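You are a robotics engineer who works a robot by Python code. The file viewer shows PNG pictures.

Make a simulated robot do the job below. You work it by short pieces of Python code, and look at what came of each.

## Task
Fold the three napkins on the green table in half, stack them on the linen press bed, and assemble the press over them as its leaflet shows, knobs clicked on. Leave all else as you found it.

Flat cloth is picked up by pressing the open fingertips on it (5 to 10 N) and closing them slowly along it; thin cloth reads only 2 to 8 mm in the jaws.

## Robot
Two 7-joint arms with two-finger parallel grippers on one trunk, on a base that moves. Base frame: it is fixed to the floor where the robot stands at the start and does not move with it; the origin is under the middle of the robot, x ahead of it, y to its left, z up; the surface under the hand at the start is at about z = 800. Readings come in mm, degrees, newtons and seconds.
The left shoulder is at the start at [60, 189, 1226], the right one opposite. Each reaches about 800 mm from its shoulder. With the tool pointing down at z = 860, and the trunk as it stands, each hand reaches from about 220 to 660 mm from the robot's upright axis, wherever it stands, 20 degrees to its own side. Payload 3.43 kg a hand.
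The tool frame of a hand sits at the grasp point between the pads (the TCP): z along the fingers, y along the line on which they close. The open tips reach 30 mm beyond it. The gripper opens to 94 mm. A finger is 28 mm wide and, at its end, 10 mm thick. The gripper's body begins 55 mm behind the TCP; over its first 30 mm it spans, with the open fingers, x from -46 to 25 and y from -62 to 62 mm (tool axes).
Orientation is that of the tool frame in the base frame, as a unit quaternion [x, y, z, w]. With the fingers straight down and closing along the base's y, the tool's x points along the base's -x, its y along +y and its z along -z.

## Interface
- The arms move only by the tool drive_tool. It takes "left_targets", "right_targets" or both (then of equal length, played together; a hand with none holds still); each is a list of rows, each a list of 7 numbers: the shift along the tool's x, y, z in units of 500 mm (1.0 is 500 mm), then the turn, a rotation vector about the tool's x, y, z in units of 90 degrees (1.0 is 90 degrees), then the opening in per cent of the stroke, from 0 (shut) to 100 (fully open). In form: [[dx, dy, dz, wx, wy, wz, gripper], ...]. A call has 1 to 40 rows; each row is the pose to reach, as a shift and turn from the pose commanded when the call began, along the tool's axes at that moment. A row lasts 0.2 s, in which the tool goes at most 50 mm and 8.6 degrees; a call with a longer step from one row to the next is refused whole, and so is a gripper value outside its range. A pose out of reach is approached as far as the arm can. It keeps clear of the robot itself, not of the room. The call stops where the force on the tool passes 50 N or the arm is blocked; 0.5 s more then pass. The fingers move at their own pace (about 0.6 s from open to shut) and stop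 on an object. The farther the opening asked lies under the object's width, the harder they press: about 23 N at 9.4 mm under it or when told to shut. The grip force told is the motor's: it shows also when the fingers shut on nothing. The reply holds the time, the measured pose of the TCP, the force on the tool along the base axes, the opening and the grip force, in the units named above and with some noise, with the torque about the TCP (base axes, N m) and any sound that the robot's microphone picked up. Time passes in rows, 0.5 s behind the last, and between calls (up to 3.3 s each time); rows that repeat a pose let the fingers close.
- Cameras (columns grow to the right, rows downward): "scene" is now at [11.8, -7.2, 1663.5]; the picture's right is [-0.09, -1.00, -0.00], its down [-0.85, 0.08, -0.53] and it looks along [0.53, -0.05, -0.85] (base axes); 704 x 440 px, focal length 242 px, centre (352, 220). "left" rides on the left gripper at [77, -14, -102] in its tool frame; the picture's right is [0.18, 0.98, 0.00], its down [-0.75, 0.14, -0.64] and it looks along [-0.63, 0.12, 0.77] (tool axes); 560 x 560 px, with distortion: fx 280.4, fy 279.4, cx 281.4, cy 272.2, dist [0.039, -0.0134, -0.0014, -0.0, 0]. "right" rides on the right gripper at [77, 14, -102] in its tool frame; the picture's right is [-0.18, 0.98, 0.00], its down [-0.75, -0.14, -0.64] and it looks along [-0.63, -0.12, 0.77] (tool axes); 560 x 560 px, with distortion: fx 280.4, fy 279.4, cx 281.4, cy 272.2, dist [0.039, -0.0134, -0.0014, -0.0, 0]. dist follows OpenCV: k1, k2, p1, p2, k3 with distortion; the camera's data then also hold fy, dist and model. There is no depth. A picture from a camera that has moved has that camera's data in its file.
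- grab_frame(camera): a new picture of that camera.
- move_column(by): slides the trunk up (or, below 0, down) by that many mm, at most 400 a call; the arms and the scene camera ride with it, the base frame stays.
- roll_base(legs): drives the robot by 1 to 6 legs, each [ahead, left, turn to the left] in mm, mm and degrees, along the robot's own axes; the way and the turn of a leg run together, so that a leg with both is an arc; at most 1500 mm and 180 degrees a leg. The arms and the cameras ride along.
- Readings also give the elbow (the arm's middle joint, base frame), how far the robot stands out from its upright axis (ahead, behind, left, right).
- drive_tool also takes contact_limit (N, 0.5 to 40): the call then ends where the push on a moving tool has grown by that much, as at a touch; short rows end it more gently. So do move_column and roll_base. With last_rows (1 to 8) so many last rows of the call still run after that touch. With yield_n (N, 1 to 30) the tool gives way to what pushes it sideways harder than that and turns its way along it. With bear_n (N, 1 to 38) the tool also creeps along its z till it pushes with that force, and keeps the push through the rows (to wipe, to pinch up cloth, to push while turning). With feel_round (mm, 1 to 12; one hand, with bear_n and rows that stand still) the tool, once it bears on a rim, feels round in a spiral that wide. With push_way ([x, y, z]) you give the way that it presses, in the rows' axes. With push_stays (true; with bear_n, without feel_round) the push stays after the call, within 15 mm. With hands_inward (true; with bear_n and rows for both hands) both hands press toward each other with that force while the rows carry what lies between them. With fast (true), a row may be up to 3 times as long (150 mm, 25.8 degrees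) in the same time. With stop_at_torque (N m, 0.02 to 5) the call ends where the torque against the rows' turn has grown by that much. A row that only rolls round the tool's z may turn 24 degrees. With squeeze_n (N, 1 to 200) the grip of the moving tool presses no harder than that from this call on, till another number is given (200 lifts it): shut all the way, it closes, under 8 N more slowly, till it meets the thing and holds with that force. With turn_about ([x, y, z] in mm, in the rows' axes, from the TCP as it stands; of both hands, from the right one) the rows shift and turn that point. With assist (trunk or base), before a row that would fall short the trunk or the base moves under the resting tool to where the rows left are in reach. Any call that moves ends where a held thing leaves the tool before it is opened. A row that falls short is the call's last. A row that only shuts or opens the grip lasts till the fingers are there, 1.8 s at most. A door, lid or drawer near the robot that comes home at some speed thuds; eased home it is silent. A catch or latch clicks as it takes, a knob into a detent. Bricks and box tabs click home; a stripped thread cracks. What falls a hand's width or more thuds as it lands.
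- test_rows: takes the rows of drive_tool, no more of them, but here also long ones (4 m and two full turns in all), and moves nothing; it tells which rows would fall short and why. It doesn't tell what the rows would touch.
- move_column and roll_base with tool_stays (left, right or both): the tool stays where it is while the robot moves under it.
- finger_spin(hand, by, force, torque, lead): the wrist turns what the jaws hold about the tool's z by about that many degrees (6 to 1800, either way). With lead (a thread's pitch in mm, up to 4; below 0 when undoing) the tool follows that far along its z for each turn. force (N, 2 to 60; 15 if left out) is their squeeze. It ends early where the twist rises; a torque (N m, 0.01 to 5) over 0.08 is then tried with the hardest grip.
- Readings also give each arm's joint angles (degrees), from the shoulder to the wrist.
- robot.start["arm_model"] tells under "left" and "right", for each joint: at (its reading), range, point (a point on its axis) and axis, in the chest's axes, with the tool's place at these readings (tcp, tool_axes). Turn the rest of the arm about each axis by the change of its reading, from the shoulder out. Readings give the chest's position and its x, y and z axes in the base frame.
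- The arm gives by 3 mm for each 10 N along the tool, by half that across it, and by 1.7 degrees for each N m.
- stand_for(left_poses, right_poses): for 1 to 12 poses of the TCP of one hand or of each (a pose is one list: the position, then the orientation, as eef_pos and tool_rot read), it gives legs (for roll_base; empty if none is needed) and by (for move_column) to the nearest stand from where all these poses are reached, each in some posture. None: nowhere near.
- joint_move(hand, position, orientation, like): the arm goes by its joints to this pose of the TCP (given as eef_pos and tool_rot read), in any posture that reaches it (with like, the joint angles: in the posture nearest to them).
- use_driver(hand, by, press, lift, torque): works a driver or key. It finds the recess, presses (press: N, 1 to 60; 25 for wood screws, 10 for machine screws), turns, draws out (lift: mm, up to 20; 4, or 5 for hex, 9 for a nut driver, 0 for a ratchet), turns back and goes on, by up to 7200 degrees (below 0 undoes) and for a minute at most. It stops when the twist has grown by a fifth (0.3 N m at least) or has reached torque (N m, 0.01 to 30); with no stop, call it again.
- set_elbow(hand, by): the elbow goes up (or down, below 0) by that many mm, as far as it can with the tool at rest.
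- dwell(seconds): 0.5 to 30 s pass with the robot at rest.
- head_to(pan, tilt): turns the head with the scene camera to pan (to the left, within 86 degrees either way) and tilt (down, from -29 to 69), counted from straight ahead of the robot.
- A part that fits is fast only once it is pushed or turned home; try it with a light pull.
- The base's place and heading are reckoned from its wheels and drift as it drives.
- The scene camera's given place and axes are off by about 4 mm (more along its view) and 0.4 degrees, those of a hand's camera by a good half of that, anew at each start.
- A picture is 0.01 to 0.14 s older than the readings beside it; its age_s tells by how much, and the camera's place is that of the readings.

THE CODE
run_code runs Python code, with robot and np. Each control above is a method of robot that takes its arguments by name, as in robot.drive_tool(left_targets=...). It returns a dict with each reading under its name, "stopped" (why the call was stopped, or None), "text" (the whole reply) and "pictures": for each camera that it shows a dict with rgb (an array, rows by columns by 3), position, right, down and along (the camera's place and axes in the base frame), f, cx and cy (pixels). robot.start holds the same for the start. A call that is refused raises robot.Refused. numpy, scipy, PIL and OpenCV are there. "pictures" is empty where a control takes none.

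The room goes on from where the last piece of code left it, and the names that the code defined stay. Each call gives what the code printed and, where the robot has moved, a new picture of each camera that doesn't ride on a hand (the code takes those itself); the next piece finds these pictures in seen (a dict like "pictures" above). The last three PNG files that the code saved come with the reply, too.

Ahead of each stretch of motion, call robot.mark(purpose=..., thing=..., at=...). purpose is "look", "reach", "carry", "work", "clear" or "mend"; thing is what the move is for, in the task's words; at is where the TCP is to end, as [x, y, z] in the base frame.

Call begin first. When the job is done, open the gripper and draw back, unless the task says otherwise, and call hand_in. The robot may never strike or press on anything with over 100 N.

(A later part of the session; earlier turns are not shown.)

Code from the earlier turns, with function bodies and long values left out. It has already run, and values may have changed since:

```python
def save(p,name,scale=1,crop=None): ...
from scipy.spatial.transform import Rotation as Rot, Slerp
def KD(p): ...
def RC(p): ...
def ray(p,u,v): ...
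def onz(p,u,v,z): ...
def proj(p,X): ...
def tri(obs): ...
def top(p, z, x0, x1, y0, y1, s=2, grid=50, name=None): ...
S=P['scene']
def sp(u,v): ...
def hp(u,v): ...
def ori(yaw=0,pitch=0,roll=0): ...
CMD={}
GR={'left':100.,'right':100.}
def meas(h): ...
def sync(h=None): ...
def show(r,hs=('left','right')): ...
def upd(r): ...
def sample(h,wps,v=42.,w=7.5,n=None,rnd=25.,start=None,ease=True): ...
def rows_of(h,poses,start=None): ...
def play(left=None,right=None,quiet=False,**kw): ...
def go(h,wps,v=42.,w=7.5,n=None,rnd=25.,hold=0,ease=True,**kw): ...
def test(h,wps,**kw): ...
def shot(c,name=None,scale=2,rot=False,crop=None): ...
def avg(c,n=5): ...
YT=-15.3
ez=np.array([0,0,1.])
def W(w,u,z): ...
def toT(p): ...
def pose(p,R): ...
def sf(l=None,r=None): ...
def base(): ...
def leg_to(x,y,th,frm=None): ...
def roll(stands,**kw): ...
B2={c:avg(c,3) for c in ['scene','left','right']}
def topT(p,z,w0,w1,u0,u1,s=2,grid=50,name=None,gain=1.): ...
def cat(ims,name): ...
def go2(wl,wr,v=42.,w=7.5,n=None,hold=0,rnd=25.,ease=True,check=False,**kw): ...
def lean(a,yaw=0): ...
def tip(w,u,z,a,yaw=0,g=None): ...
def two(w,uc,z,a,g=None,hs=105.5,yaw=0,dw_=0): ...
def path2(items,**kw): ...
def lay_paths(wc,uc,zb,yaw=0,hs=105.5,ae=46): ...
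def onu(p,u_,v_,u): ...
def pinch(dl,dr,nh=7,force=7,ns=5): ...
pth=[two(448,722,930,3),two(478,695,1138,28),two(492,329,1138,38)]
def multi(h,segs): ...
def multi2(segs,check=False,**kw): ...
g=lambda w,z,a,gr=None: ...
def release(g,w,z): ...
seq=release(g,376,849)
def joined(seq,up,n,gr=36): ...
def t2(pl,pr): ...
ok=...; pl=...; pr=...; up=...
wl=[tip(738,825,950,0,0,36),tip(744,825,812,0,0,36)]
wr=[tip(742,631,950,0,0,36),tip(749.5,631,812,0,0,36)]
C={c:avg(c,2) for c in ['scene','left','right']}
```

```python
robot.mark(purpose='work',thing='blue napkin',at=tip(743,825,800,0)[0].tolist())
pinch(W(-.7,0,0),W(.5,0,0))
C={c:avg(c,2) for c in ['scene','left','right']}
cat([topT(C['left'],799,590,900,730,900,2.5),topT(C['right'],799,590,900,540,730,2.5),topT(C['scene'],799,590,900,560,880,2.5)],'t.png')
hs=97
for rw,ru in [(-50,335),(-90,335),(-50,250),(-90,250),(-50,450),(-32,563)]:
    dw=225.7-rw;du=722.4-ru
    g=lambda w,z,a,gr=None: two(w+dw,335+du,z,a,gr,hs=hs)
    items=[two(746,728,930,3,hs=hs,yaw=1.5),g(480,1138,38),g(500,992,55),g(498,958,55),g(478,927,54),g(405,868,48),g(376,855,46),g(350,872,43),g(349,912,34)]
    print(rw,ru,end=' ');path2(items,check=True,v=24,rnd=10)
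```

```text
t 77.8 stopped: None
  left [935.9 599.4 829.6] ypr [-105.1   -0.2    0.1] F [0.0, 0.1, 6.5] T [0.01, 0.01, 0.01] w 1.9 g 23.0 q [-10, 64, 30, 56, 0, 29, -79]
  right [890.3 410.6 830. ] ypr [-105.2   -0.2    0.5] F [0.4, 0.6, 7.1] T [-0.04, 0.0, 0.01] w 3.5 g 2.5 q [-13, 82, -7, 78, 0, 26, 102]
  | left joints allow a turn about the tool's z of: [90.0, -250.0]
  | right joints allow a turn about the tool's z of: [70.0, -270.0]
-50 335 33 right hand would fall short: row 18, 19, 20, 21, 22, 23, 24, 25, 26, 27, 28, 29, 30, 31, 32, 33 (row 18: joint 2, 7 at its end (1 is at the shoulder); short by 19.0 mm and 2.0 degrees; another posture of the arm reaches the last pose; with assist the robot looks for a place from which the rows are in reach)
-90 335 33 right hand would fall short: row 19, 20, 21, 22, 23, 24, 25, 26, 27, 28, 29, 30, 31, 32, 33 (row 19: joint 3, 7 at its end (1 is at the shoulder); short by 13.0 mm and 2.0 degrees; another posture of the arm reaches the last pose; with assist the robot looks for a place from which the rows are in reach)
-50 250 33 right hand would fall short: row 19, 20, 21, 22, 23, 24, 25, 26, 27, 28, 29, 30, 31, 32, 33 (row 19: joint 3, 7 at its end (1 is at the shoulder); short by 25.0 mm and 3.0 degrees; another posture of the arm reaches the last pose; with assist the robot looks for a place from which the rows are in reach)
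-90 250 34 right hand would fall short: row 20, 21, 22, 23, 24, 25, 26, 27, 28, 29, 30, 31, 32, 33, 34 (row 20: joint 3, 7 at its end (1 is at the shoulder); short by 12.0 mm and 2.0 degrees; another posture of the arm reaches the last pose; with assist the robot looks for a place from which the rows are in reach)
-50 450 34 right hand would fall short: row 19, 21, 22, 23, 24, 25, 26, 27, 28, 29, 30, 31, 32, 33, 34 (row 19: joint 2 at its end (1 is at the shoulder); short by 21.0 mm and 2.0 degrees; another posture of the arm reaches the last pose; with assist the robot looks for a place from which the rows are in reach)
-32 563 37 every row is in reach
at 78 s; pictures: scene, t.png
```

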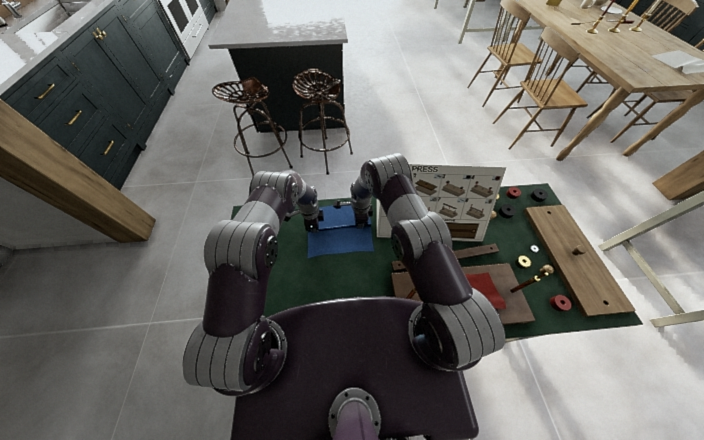

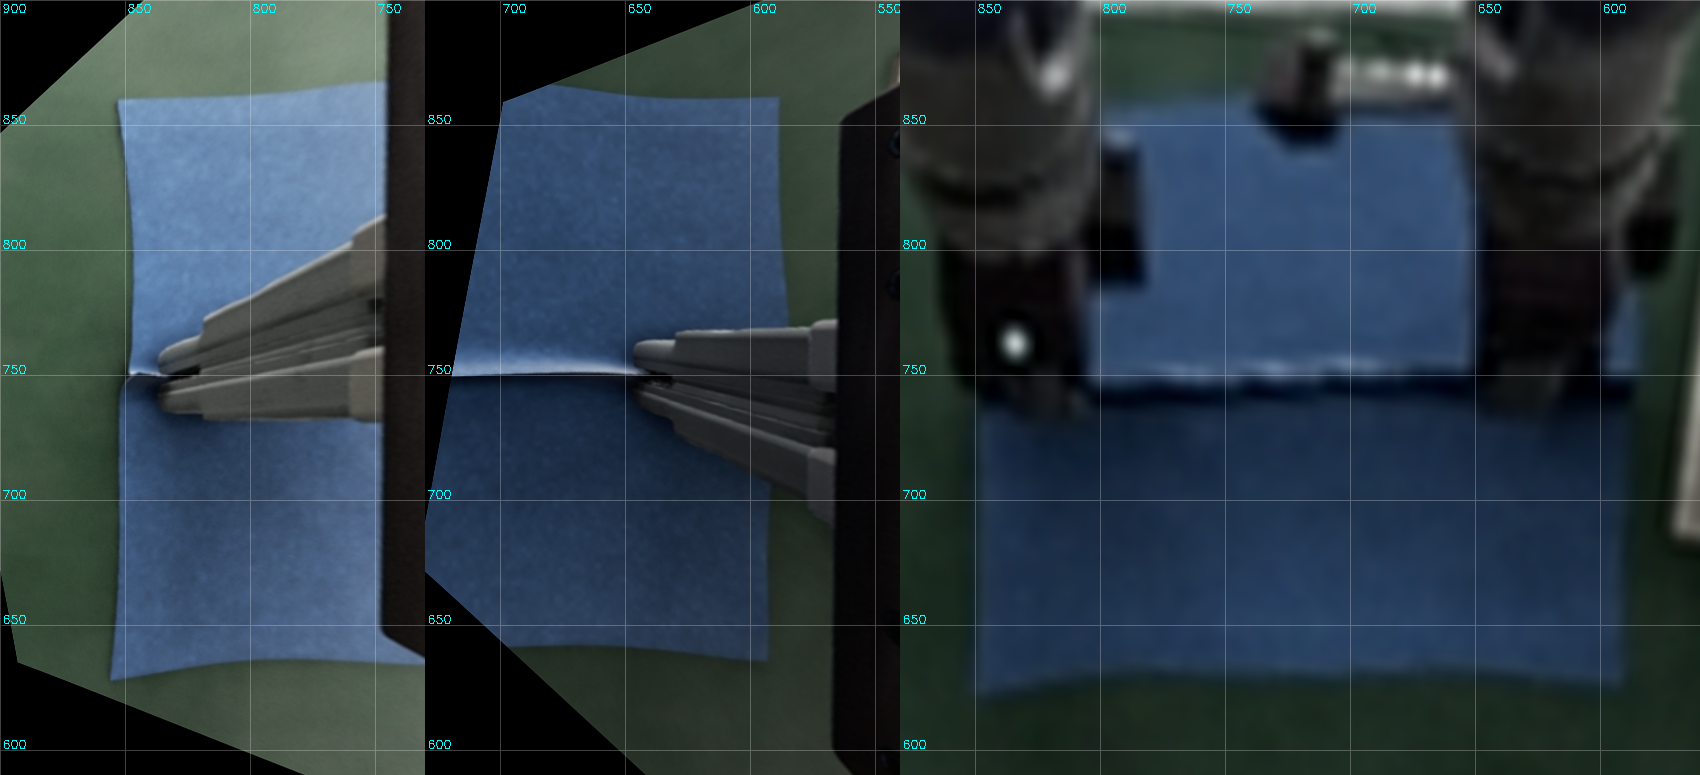

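```python
r=upd(robot.grab_frame(camera='right'));print(r['right_width'],r['right_grasp_force'],r['left_width'],r['left_grasp_force'])
pth=[two(744,728,930,3,hs=hs,yaw=1.5),two(700,670,1100,25,hs=hs),two(690,494,1138,36,hs=hs)]
path2(pth,check=True,v=30,rnd=35)
if r['right_grasp_force']>15:
    robot.mark(purpose='work',thing='blue napkin',at=pth[-1][0][0].tolist())
    path2(pth,v=30,rnd=35)
    C={c:avg(c,1) for c in ['left','right']}
    save(C['left'],'l.png',1.5);save(C['right'],'r.png',1.5)
```

```text
Traceback (most recent call last):
  File "code34", line 2, in <module>
    r=upd(robot.grab_frame(camera='right'));print(r['right_width'],r['right_grasp_force'],r['left_width'],r['left_grasp_force'])
                                                  ~^^^^^^^^^^^^^^^
KeyError: 'right_width'
at 78 s; pictures: none, as the robot has not moved
```

```python
r=upd(robot.dwell(seconds=0.5));print(r['right_width'],r['right_grasp_force'],r['left_width'],r['left_grasp_force'])
pth=[two(744,728,930,3,hs=hs,yaw=1.5),two(700,670,1100,25,hs=hs),two(690,494,1138,36,hs=hs)]
n=max(len(sample('left',[i[0] for i in pth],30)),len(sample('right',[i[1] for i in pth],30)))
pl=sample('left',[i[0] for i in pth],30,n=n,rnd=35);pr=sample('right',[i[1] for i in pth],30,n=n,rnd=35)
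t=t2(pl,pr);print(t)
if r['right_grasp_force']>15 and 'every row' in t:
    robot.mark(purpose='work',thing='blue napkin',at=pth[-1][0][0].tolist())
    play(pl,pr)
    C={c:avg(c,1) for c in ['left','right']}
    save(C['left'],'l.png',1.5);save(C['right'],'r.png',1.5)
```

```text
3.5 3.2 1.9 23.1
every row is in reach
at 78 s; pictures: scene
```

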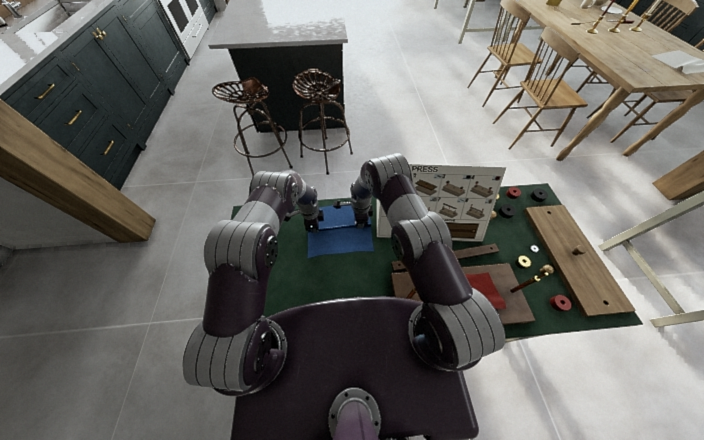

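```python
robot.mark(purpose='work',thing='blue napkin',at=(CMD['left'][0]+4*ez).tolist())
play([(CMD['left'][0]+4*ez,CMD['left'][1],0)]*2,[(CMD['right'][0]+4*ez,CMD['right'][1],0)]*2)
shot('right','r.png',4,crop=(150,0,400,260));
```

```text
t 79.3 stopped: None
  left [934.8 599.8 830.7] ypr [-105.2   -0.2    0.1] F [0.0, -0.2, 0.3] T [-0.02, 0.01, -0.01] w 1.9 g 23.0 q [-10, 63, 31, 57, 0, 29, -79]
  right [890.  410.6 830.7] ypr [-105.2   -0.2   -0.3] F [-0.1, 0.2, 0.1] T [-0.01, -0.03, 0.02] w 1.9 g 22.8 q [-13, 82, -8, 78, 1, 27, 101]
  | left joints allow a turn about the tool's z of: [90.0, -250.0]
  | right joints allow a turn about the tool's z of: [70.0, -270.0]
at 79 s; pictures: scene, r.png
```

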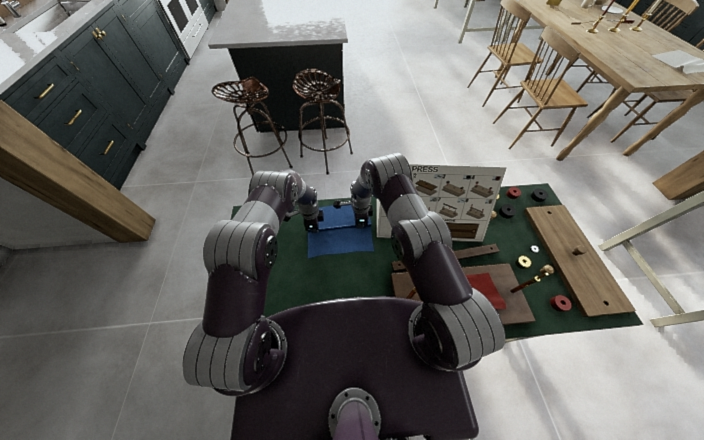

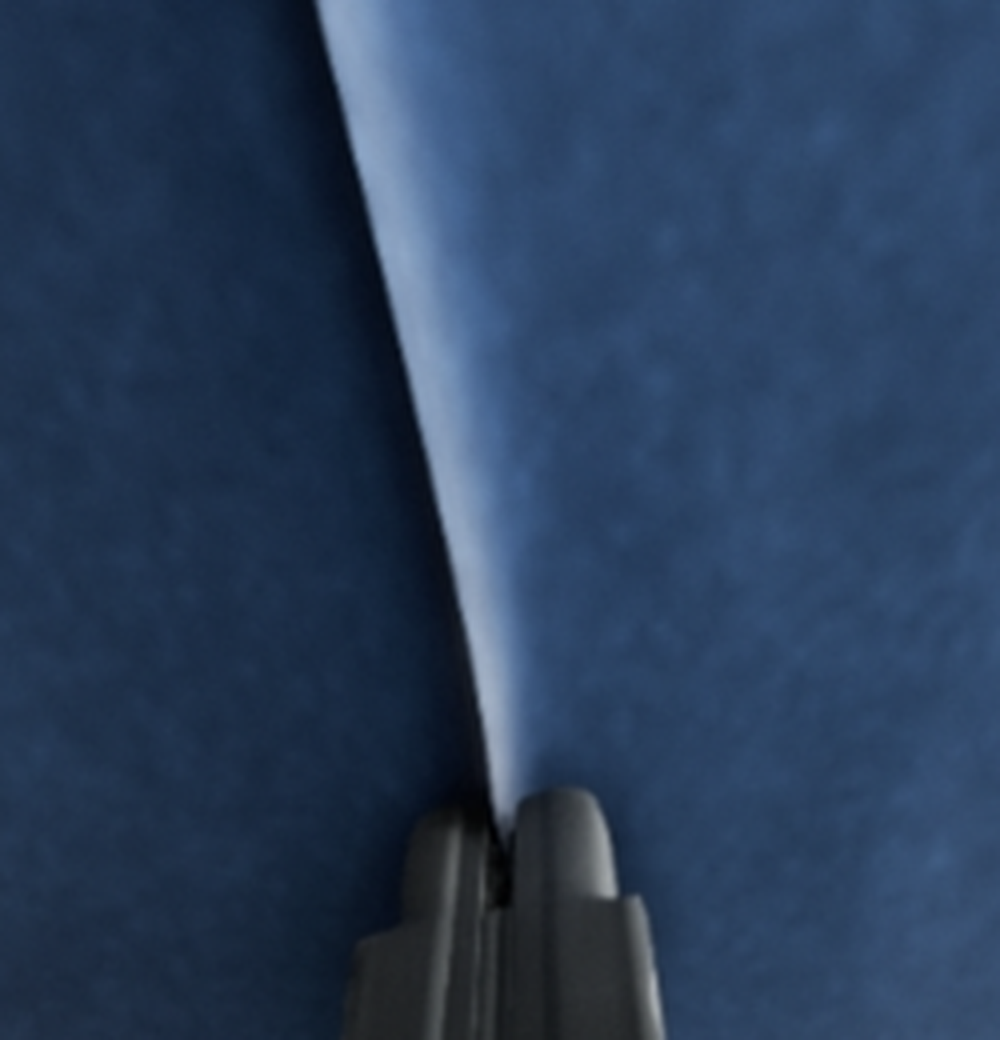

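```python
sync()
pl=sample('left',[i[0] for i in pth],30,n=n,rnd=35);pr=sample('right',[i[1] for i in pth],30,n=n,rnd=35)
robot.mark(purpose='work',thing='blue napkin',at=pth[-1][0][0].tolist())
r=play(pl,pr)
if not r['stopped'] and r['right_width']>1 and r['left_width']>1:
    robot.mark(purpose='carry',thing='blue napkin',at=two(435,335,1138,36,hs=hs)[0][0].tolist())
    roll([(-28,564)])
C={c:avg(c,3) for c in ['scene','left','right']}
save(C['left'],'l.png',1.5);save(C['right'],'r.png',1.5)
cat([topT(C[c],828,300,560,110,540,1.3) for c in C],'t.png')
```

```text
t 84.2 stopped: None
  left [ 805.3  393.6 1162.2] ypr [-105.6   -0.1   35.7] F [0.4, 0.6, -1.0] T [-0.06, -0.03, -0.08] w 2.2 g 23.3 q [-50, 10, 41, 75, -45, 39, -8]
  right [ 751.7  206.6 1162.5] ypr [-105.2    0.3   36.3] F [-0.1, -0.3, 0.3] T [0.03, 0.03, 0.03] w 1.9 g 22.7 q [26, 0, 24, 117, 69, 16, -1]
  | left joints allow a turn about the tool's z of: [170.0, -190.0]
  | right joints allow a turn about the tool's z of: [190.0, -190.0]
t 86.7 stopped: None
  left [ 520.9  309.4 1162.9] ypr [-105.3   -0.2   35.9] F [0.1, 0.7, -1.3] T [-0.07, -0.08, -0.09] w 2.2 g 22.8 q [-50, 9, 41, 75, -45, 39, -8]
  right [ 468.5  123.3 1162.8] ypr [-105.     0.2   36.4] F [-0.7, -0.4, 0.4] T [0.05, -0.03, 0.03] w 1.9 g 22.8 q [26, 0, 24, 117, 69, 16, -1]
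base T [-26.2 565.8   0. ] -0.1999999999999993 out [470.0, 240.0, 280.0, 360.0] chest [124.7, 548.4, 1225.8]
at 87 s; pictures: scene, l.png, r.png, t.png
```

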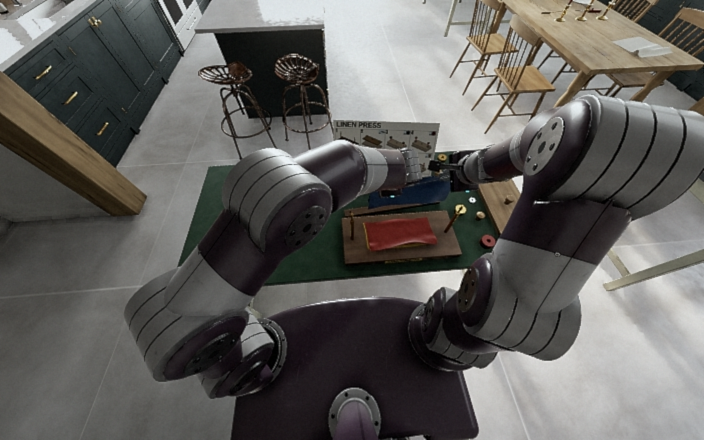

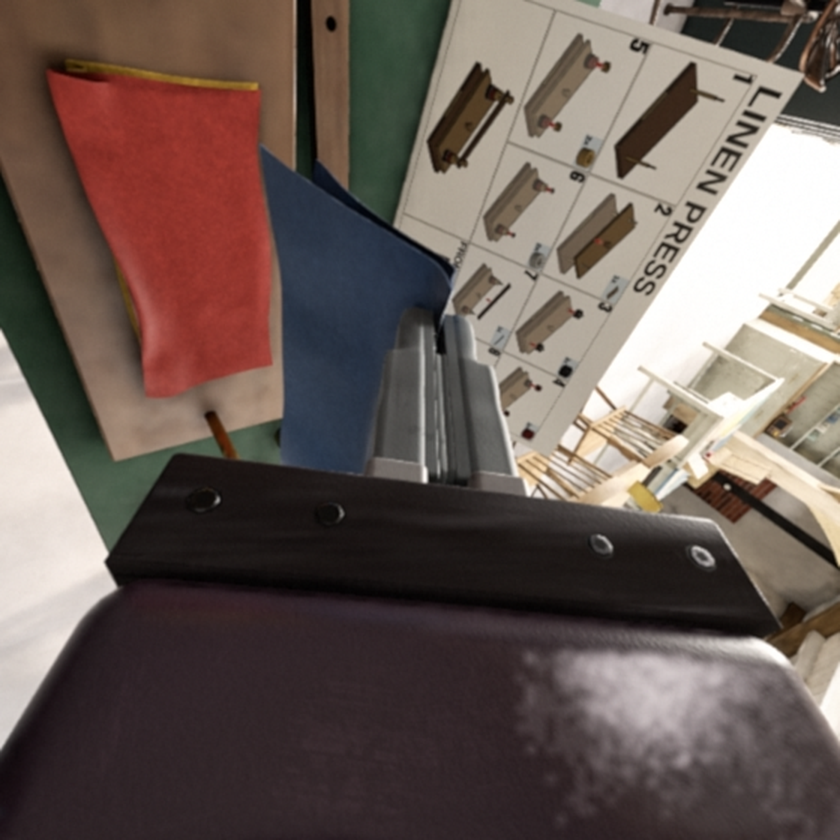

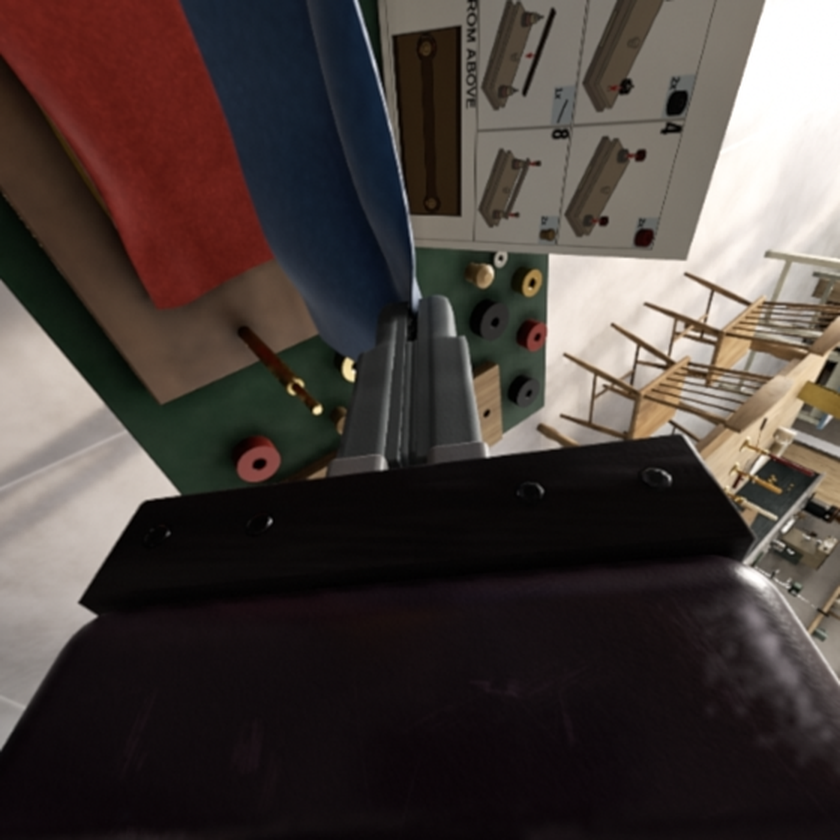

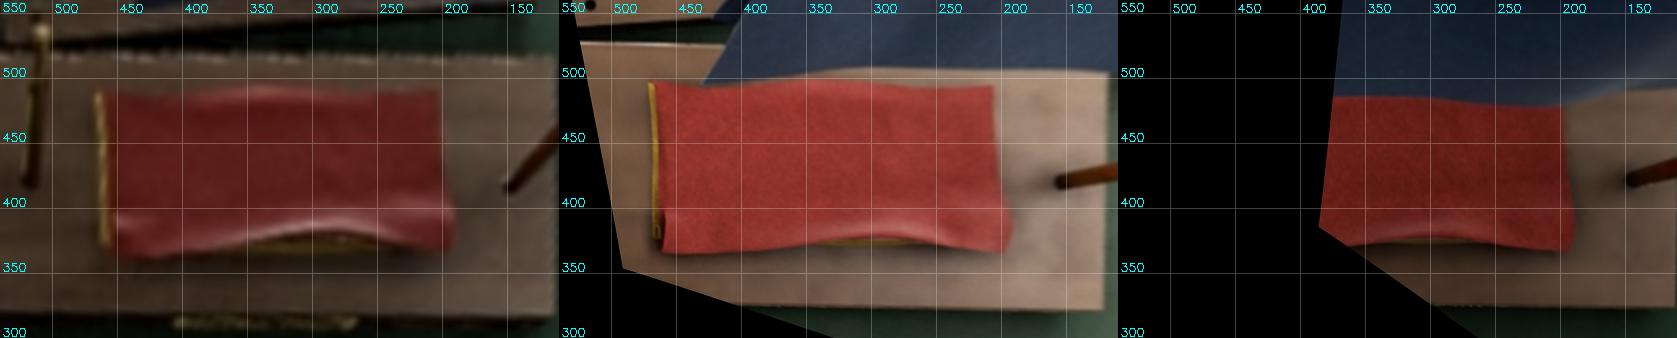

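```python
g=lambda w,z,a,gr=None: two(w,336.5,z,a,gr,hs=hs,yaw=-0.5)
segs=[([g(490,1100,44),g(502,992,55),g(501,962,55)],dict(n=10,rnd=12)),([g(470,939,54),g(402,878,48),g(374,857,46)],dict(n=12,rnd=10,ease=False))]
pl=multi('left',[([i[0] for i in s],k) for s,k in segs]);pr=multi('right',[([i[1] for i in s],k) for s,k in segs])
seq=release(g,374,857)
t=t2(pl+[q[0] for q in seq],pr+[q[1] for q in seq]);print(t)
if 'every row' in t:
    robot.mark(purpose='carry',thing='blue napkin',at=g(374,857,46)[0][0].tolist())
    play(pl,pr)
    C={c:avg(c,2) for c in ['scene','left','right']}
    save(C['left'],'l.png',1.5);save(C['right'],'r.png',1.5)
    cat([topT(C[c],836,300,560,120,540,1.3) for c in C],'t.png')
```

```text
every row is in reach
t 94.3 stopped: None
  left [455.4 324.1 878.3] ypr [-105.7   -0.5   45.9] F [0.7, 0.8, -1.5] T [-0.08, -0.11, -0.13] w 2.2 g 22.7 q [-62, 36, 78, 44, -94, 40, 58]
  right [402.8 137.8 877.6] ypr [-105.7   -0.6   45.9] F [-0.1, 0.1, 0.7] T [0.0, 0.03, 0.01] w 1.9 g 23.0 q [38, 21, 87, 76, 143, 49, -92]
  | left joints allow a turn about the tool's z of: [250.0, -130.0]
  | right joints allow a turn about the tool's z of: [270.0, -80.0]
at 94 s; pictures: scene, l.png, r.png, t.png
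```

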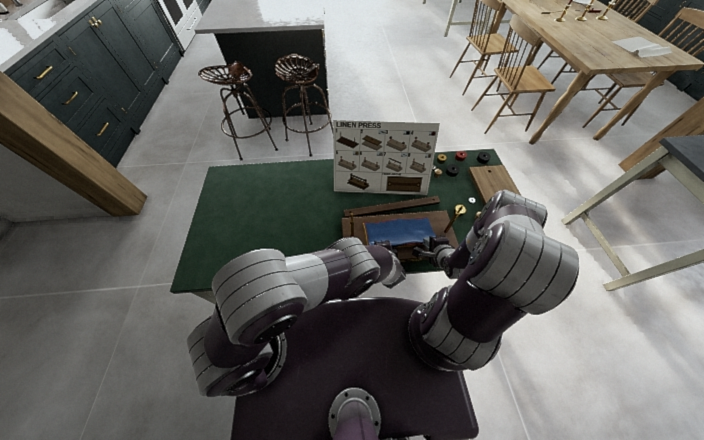

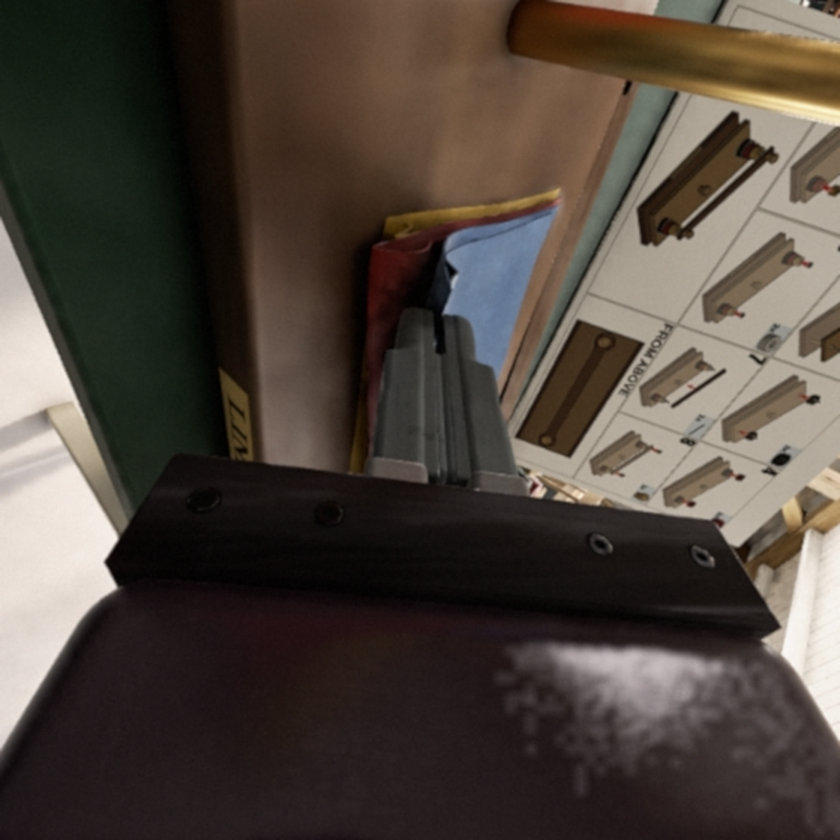

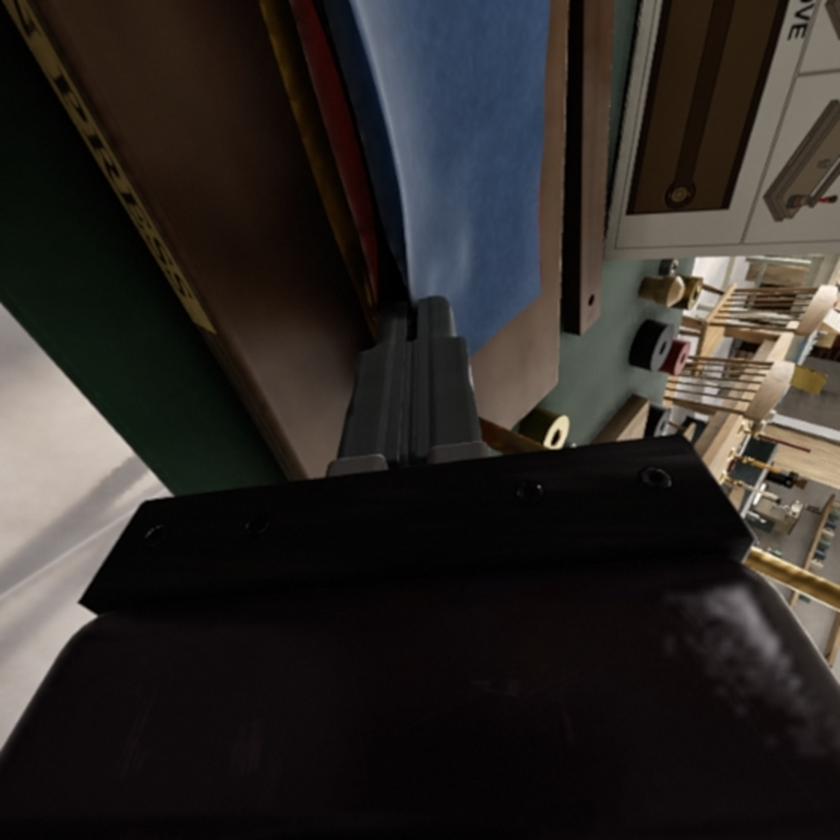

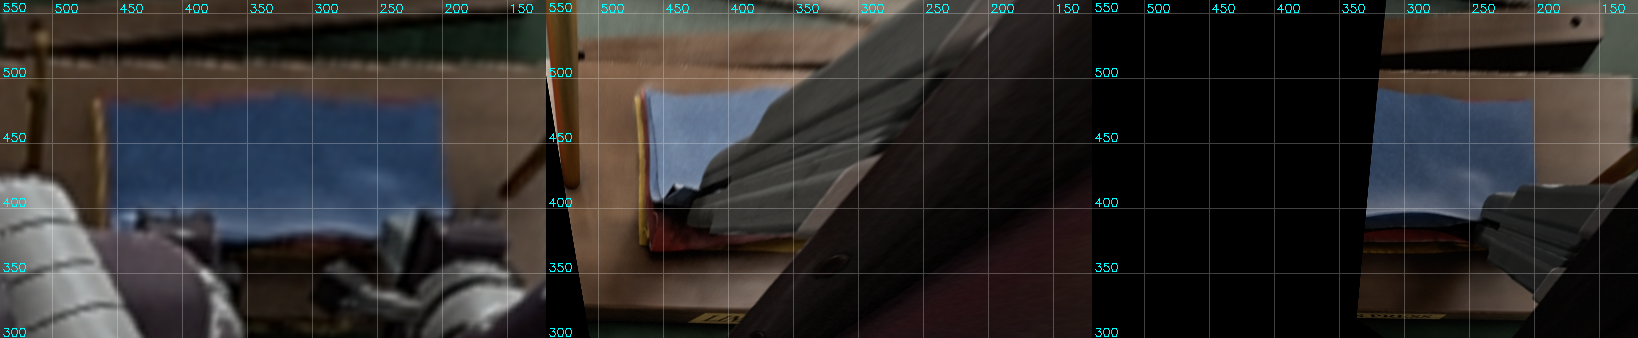

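```python
from scipy.optimize import least_squares
AM=robot.start['arm_model']
def fk(h,q,pts=False):
    m=AM[h];R=np.eye(3);t=np.zeros(3);J=[]
    for i in range(7):
        a=np.array(m['axis'][i]);p=np.array(m['point'][i])
        J.append(R@p+t)
        Ri=Rot.from_rotvec(a/np.linalg.norm(a)*np.radians(q[i]-m['at'][i])).as_matrix()
        t=t+R@(p-Ri@p);R=R@Ri
    out=(R@np.array(m['tcp'])+t,R@np.array(m['tool_axes']).T)
    return out+(np.array(J),) if pts else out
def ik(h,p,R,stand,q0=None,zc=1226,mg=3):
    Rb=Rot.from_euler('z',YT+(stand[2] if len(stand)>2 else 0),degrees=True);o=W(stand[0],stand[1],zc)
    pc=Rb.inv().apply(p-o);Rc=(Rb.inv()*R).as_matrix()
    lo,hi=np.array(AM[h]['range']).T;lo=lo+mg;hi=hi-mg
    def res(q):
        a,B=fk(h,q)
        return np.r_[a-pc,200*Rot.from_matrix(B@Rc.T).as_rotvec(),0.01*(q-qm)*np.array([0,1,1,1,.3,.3,0])]
    qm=np.array([0,45,30,75,0,20,0.])
    best=None
    for s in ([q0] if q0 is not None else [[0,45,30,75,j5,25,j7] for j5,j7 in [(0,0),(40,-110),(-40,110),(40,110),(-40,-110)]]):
        r=least_squares(res,np.clip(np.array(s,float),lo+.1,hi-.1),bounds=(lo,hi),max_nfev=60)
        e=np.linalg.norm(r.fun[:6])
        if best is None or r.cost<best[2]-1e-3: best=(r.x,e,r.cost)
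    return best[0],best[1]
def tilt(az,a,yaw=None):
    """camera side points to table azimuth az (0 = ahead, 90 = left); hand leans away from the camera side by a"""
    return ori(YT+az-180,-a)
def rp(w,u,z,az,a,d=18):
    R=tilt(az,a);return W(w,u,z)-d*R.apply([0,0,1.]),R
R_=tilt(0,28);print(toT(R_.apply([1.,0,0])*100),toT(R_.apply([0,0,1.])*100))
for px in [(520,300),(313,303)]: print('leg',toT(onz(B2['scene'],*px,0)))
st=(160,170)
for zc in (1226,1176):
  print('zc',zc)
  for h,n,w_,u_,z_,azs,a in [('right','blk2',823,-173,812,(-55,25),28),('right','red2',847,-65,812,(-45,35),28),('left','blk1',753,6,812,(-75,5),28),('left','red1',370,-11,812,(180,-150),28),('right','RR',421,146,1025,(130,-50),28),('right','RR',421,146,870,(130,-50),28),('left','RL',421,516,1025,(130,-50),28),('left','RL',421,516,870,(130,-50),28)]:
    for az in azs:
        q,e=ik(h,*rp(w_,u_,z_,az,a),st,zc=zc);print(h,n,z_,az,q.round(),round(e,1))
```

```text
[88.3 -0.  46.9] [ 46.9  -0.  -88.3]
leg [ 309.  -215.9    0. ]
leg [ 394.6 1170.5    0. ]
zc 1226
right blk2 812 -55 [   7.  102.   -3.   25.  -32.   41. -110.] 0.0
right blk2 812 25 [ 21. 101.  -1.  27.  33.  39. 111.] 0.0
right red2 812 -45 [  -3.  111.  -12.   20.  -29.   45. -114.] 1.9
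right red2 812 35 [ 11. 111. -12.  20.  29.  44. 116.] 0.6
left blk1 812 -75 [ -27.  111.  -12.   20. -150.  -44.  -66.] 10.4
left blk1 812 5 [-40. 111. -12.  20. 152. -43.  63.] 7.6
left red1 812 180 [-55.  68.  27.  60.  32.  47.  29.] 0.0
left red1 812 -150 [-53.  60.  34.  70.  58.  34.  29.] 0.0
right RR 1025 130 [-17.  11.  35. 116.  44.  38.  27.] 0.0
right RR 1025 -50 [-61.  10.  35. 117. -46.  38. -27.] 0.0
right RR 870 130 [-17.  37.  46.  99.  71.  27.  -4.] 0.0
right RR 870 -50 [-61.  37.  46. 100. -74.  27.   5.] 0.0
left RL 1025 130 [ 16.  10.  35. 117. -44.  39. -26.] 0.0
left RL 1025 -50 [ 60.   9.  35. 119.  47.  37.  27.] 0.0
left RL 870 130 [ 16.  37.  46. 100. -70.  27.   5.] 0.0
left RL 870 -50 [ 60.  36.  47. 101.  77.  27.  -8.] 0.0
zc 1176
right blk2 812 -55 [   7.   85.    8.   36.  -35.   37. -107.] 0.0
right blk2 812 25 [ 21.  84.   8.  36.  35.  36. 108.] 0.0
right red2 812 -45 [  -3.   88.    5.   33.  -33.   40. -109.] 0.0
right red2 812 35 [ 11.  87.   6.  34.  33.  38. 110.] 0.0
left blk1 812 -75 [-26.  98.  -4.  25.  29.  46. 114.] 0.0
left blk1 812 5 [ -40.   94.   -0.   28.  -30.   42. -115.] 0.0
left red1 812 180 [-55.  59.  28.  66.  31.  49.  30.] 0.0
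left red1 812 -150 [-53.  51.  35.  77.  55.  35.  32.] 0.0
right RR 1025 130 [-17.   3.  31. 118.  37.  46.  36.] 0.0
right RR 1025 -50 [-61.   3.  31. 119. -38.  45. -37.] 0.0
right RR 870 130 [-17.  28.  43. 106.  63.  29.   5.] 0.0
right RR 870 -50 [-61.  28.  43. 107. -65.  29.  -4.] 0.0
left RL 1025 130 [ 16.   3.  31. 119. -37.  46. -35.] 0.0
left RL 1025 -50 [ 60.   2.  31. 120.  39.  44.  37.] 0.0
left RL 870 130 [ 16.  28.  43. 107. -62.  29.  -4.] 0.0
left RL 870 -50 [ 60.  27.  44. 108.  68.  28.   2.] 0.0
at 94 s; pictures: none, as the robot has not moved
```

```python
seq=release(g,374,857)
def joined2(seq,wl,wr,n,gr=36):
    g0=dict(GR);GR['left']=GR['right']=gr
    pl=[q[0] for q in seq]+sample('left',wl,start=seq[-1][0][:2],n=n)
    pr=[q[1] for q in seq]+sample('right',wr,start=seq[-1][1][:2],n=n)
    GR.update(g0);return pl,pr
ok=None
for mid in [(385,1035,8),(395,1035,12),(380,1040,4),(400,1040,16)]:
    wl=[tip(mid[0],445,mid[1],mid[2],0,40),(W(350,750,1095),ori(YT-90),70),(W(250,975,1100),ori(YT-90),80)]
    wr=[tip(mid[0],238,mid[1],mid[2],0,45),(W(365,240,1075),ori(YT-102),70)]
    g0=dict(GR);GR['left']=GR['right']=36
    pl=[q[0] for q in seq]+sample('left',wl,start=seq[-1][0][:2],v=42)
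    pr=[q[1] for q in seq]+sample('right',wr,start=seq[-1][1][:2],v=30,w=5)
    GR.update(g0)
    pr+= [pr[-1]]*(len(pl)-len(pr))
    t=t2(pl,pr);print(mid,len(pl),t[:200])
    if 'every row' in t: ok=1;break
if ok:
    robot.mark(purpose='clear',thing='blue napkin',at=wr[-1][0].tolist())
    play(pl,pr)
    C={c:avg(c,3) for c in ['scene','left','right']}
    save(C['right'],'r.png',1.5)
    topT(C['scene'],836,300,560,110,540,3,name='t.png')
    save(C['scene'],'s.png',5,(420,140,680,330))
```

```text
(385, 1035, 8) 26 every row is in reach
t 101.3 stopped: None
  left [ 499.   875.2 1098.6] ypr [-105.3    0.1    0.1] F [-0.1, 0.0, 0.2] T [-0.01, -0.02, -0.01] w 74.2 g 0.1 q [47, 2, 30, 112, 0, 36, -137]
  right [ 416.5  135.1 1075.1] ypr [-117.2    0.4    0. ] F [-0.3, -0.1, 0.7] T [0.0, -0.04, 0.01] w 65.6 g 0.0 q [22, 24, 8, 114, -1, 33, 80]
  | left joints allow a turn about the tool's z of: [30.0, -300.0]
  | right joints allow a turn about the tool's z of: [90.0, -250.0]
at 101 s; pictures: scene, r.png, t.png, s.png
```

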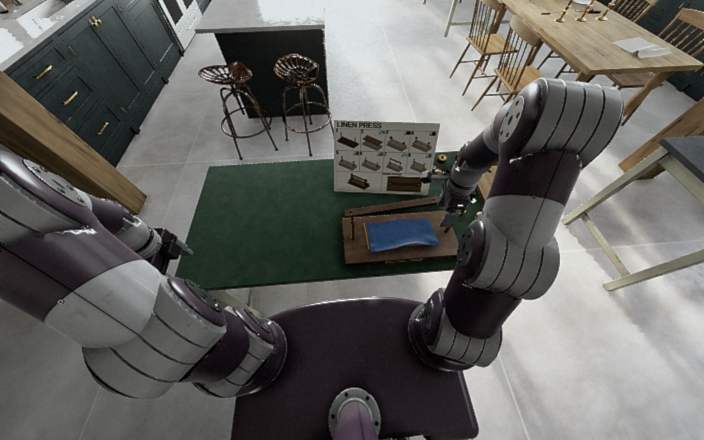

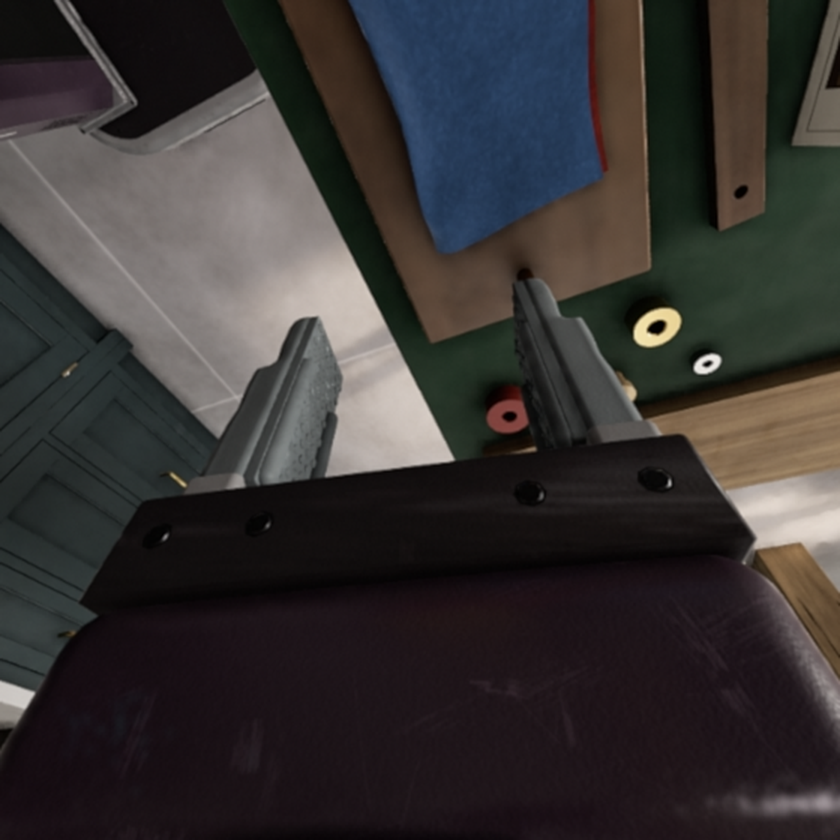

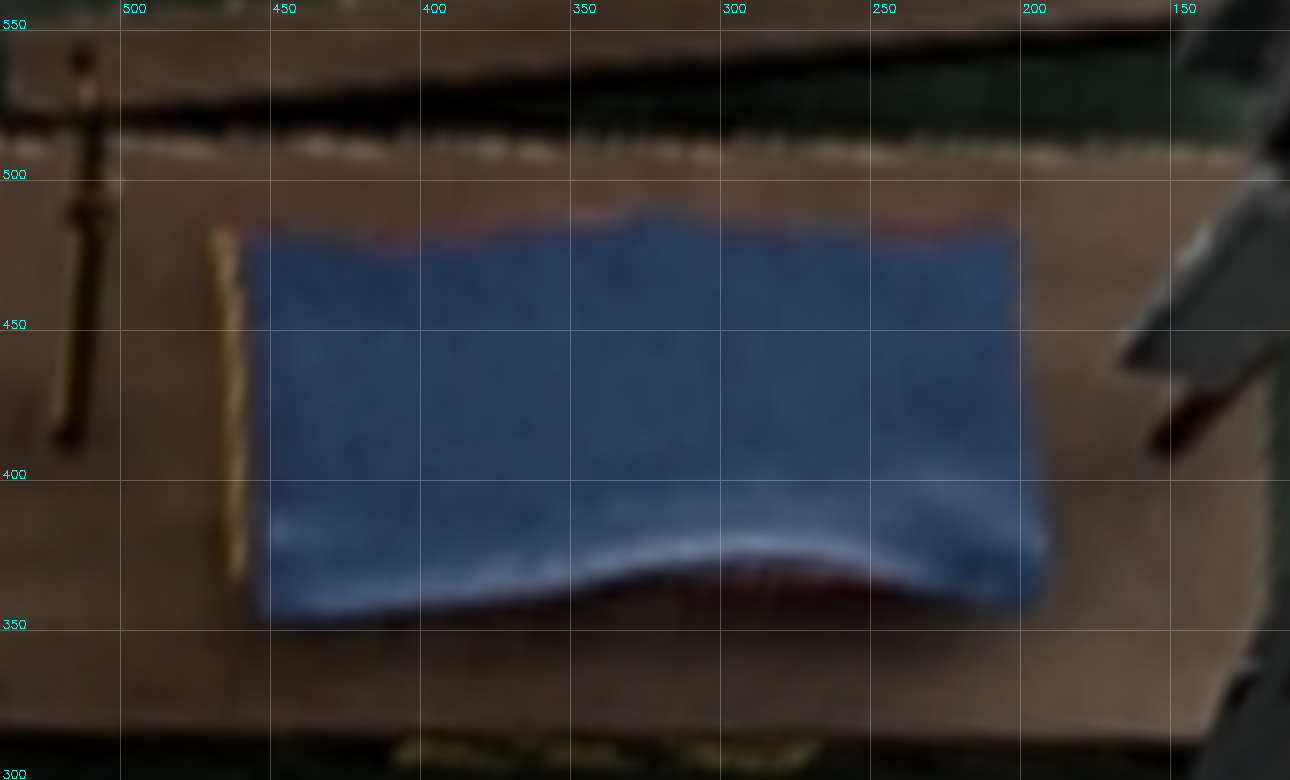

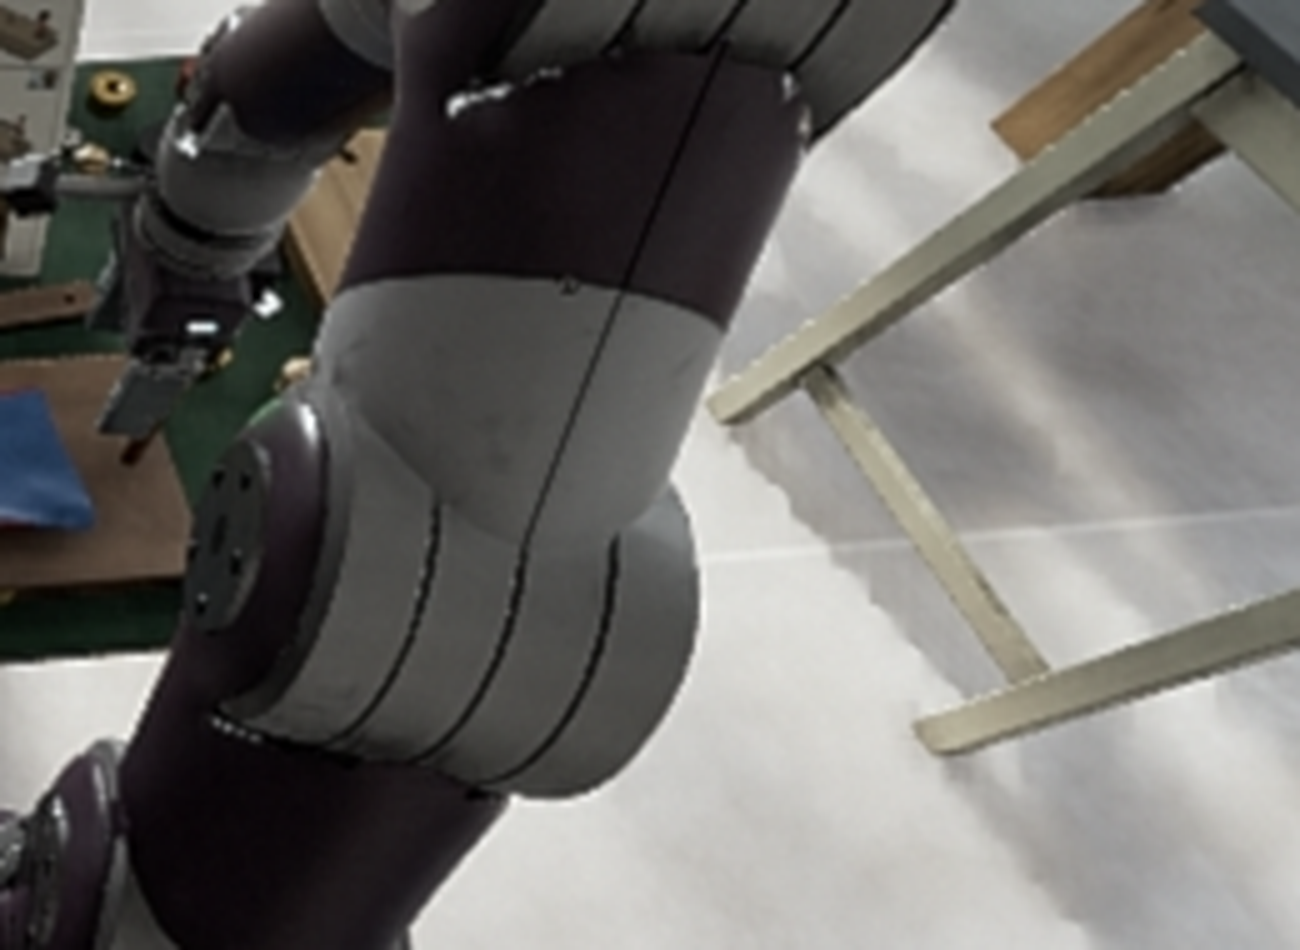

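```python
Sb=B2['scene'];save(Sb,'s.png',8,(500,235,670,315))
for px in [(518,297),(521,301)]: print('foot',toT(onz(Sb,*px,0)))
print('corner',toT(onz(Sb,657,257,797)))
print('chassis side',[toT(onz(B2['left'],*hp(*q),265))-np.array([-16,950,0]) for q in [(200,372),(350,388),(150,68),(320,95)]])
print('left leg foot',toT(onz(B2['left'],*hp(512,108),0)),'table left',toT(onz(B2['left'],*hp(337,128),797)))
print('right foot from bar pic',toT(onz(S,*sp(1345,822),0)))
```

```text
foot [ 329.3 -211.1    0. ]
foot [ 302.2 -219.7   -0. ]
corner [ 275.6 -259.8  797. ]
chassis side [array([-110.1, -181.9,  265. ]), array([ 127.7, -175.1,  265. ]), array([-62.3, 205.2, 265. ]), array([134.8, 208.9, 265. ])]
left leg foot [ 337.5 1165.6    0. ] table left [ 296.7 1188.4  797. ]
right foot from bar pic [ 491.9 -219.5    0. ]
at 101 s; pictures: s.png
```

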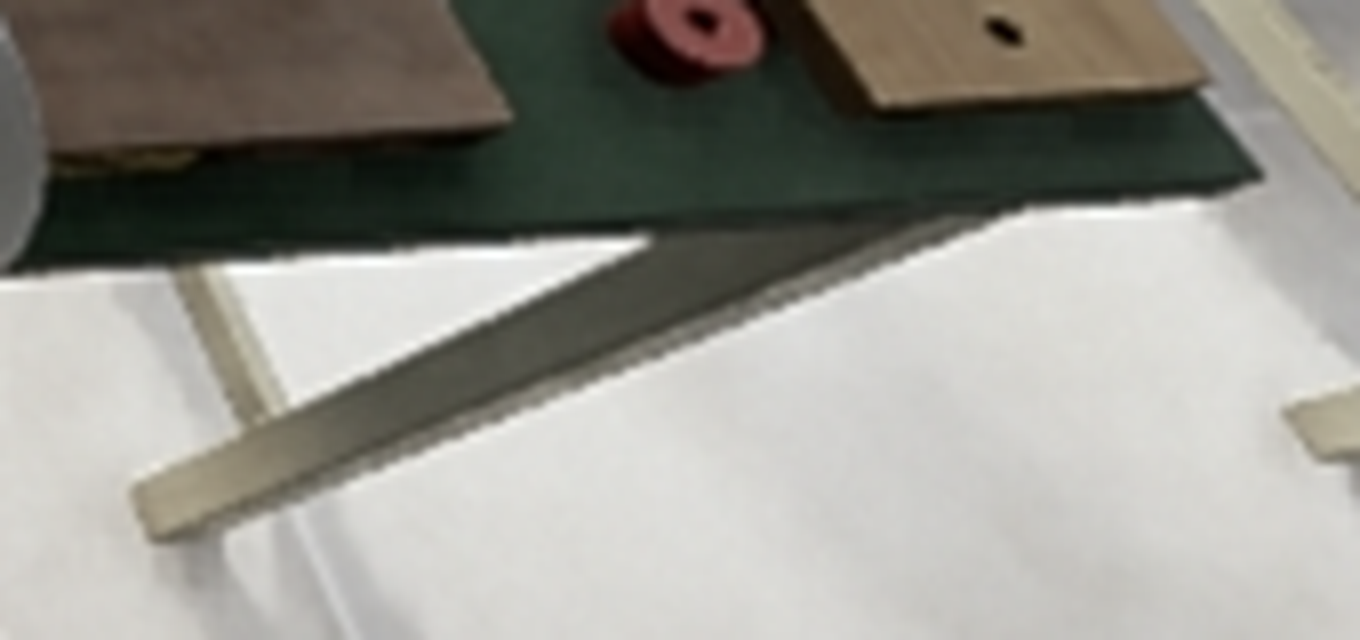

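```python
robot.mark(purpose='reach',thing='press board',at=W(555,-155,1075).tolist())
roll([(165,170)])
G={c:avg(c,5) for c in ['scene','left','right']}
save(G['left'],'l.png',2);save(G['right'],'r.png',2)
save(G['scene'],'s.png',4,(160,120,520,330))
print(toT(CMD['left'][0]),toT(CMD['right'][0]))
```

```text
t 104.2 stopped: None
  left [ 575.4  436.  1098.3] ypr [-105.     0.1    0.1] F [0.0, 0.0, 0.4] T [0.01, 0.0, 0.0] w 74.2 g 0.1 q [47, 2, 30, 112, 0, 36, -137]
  right [ 496.8 -304.9 1075.9] ypr [-116.9    0.1   -0.1] F [-0.3, -0.3, 0.5] T [0.04, -0.05, 0.01] w 65.6 g 0.1 q [22, 24, 8, 114, 0, 33, 80]
base T [165.4 157.3   0. ] 0.10000000000000142 out [440.0, 250.0, 520.0, 360.0] chest [204.9, 109.2, 1226.7]
[ 440.   572.4 1098.3] [ 559.6 -163.  1075.9]
at 104 s; pictures: scene, l.png, r.png, s.png
```

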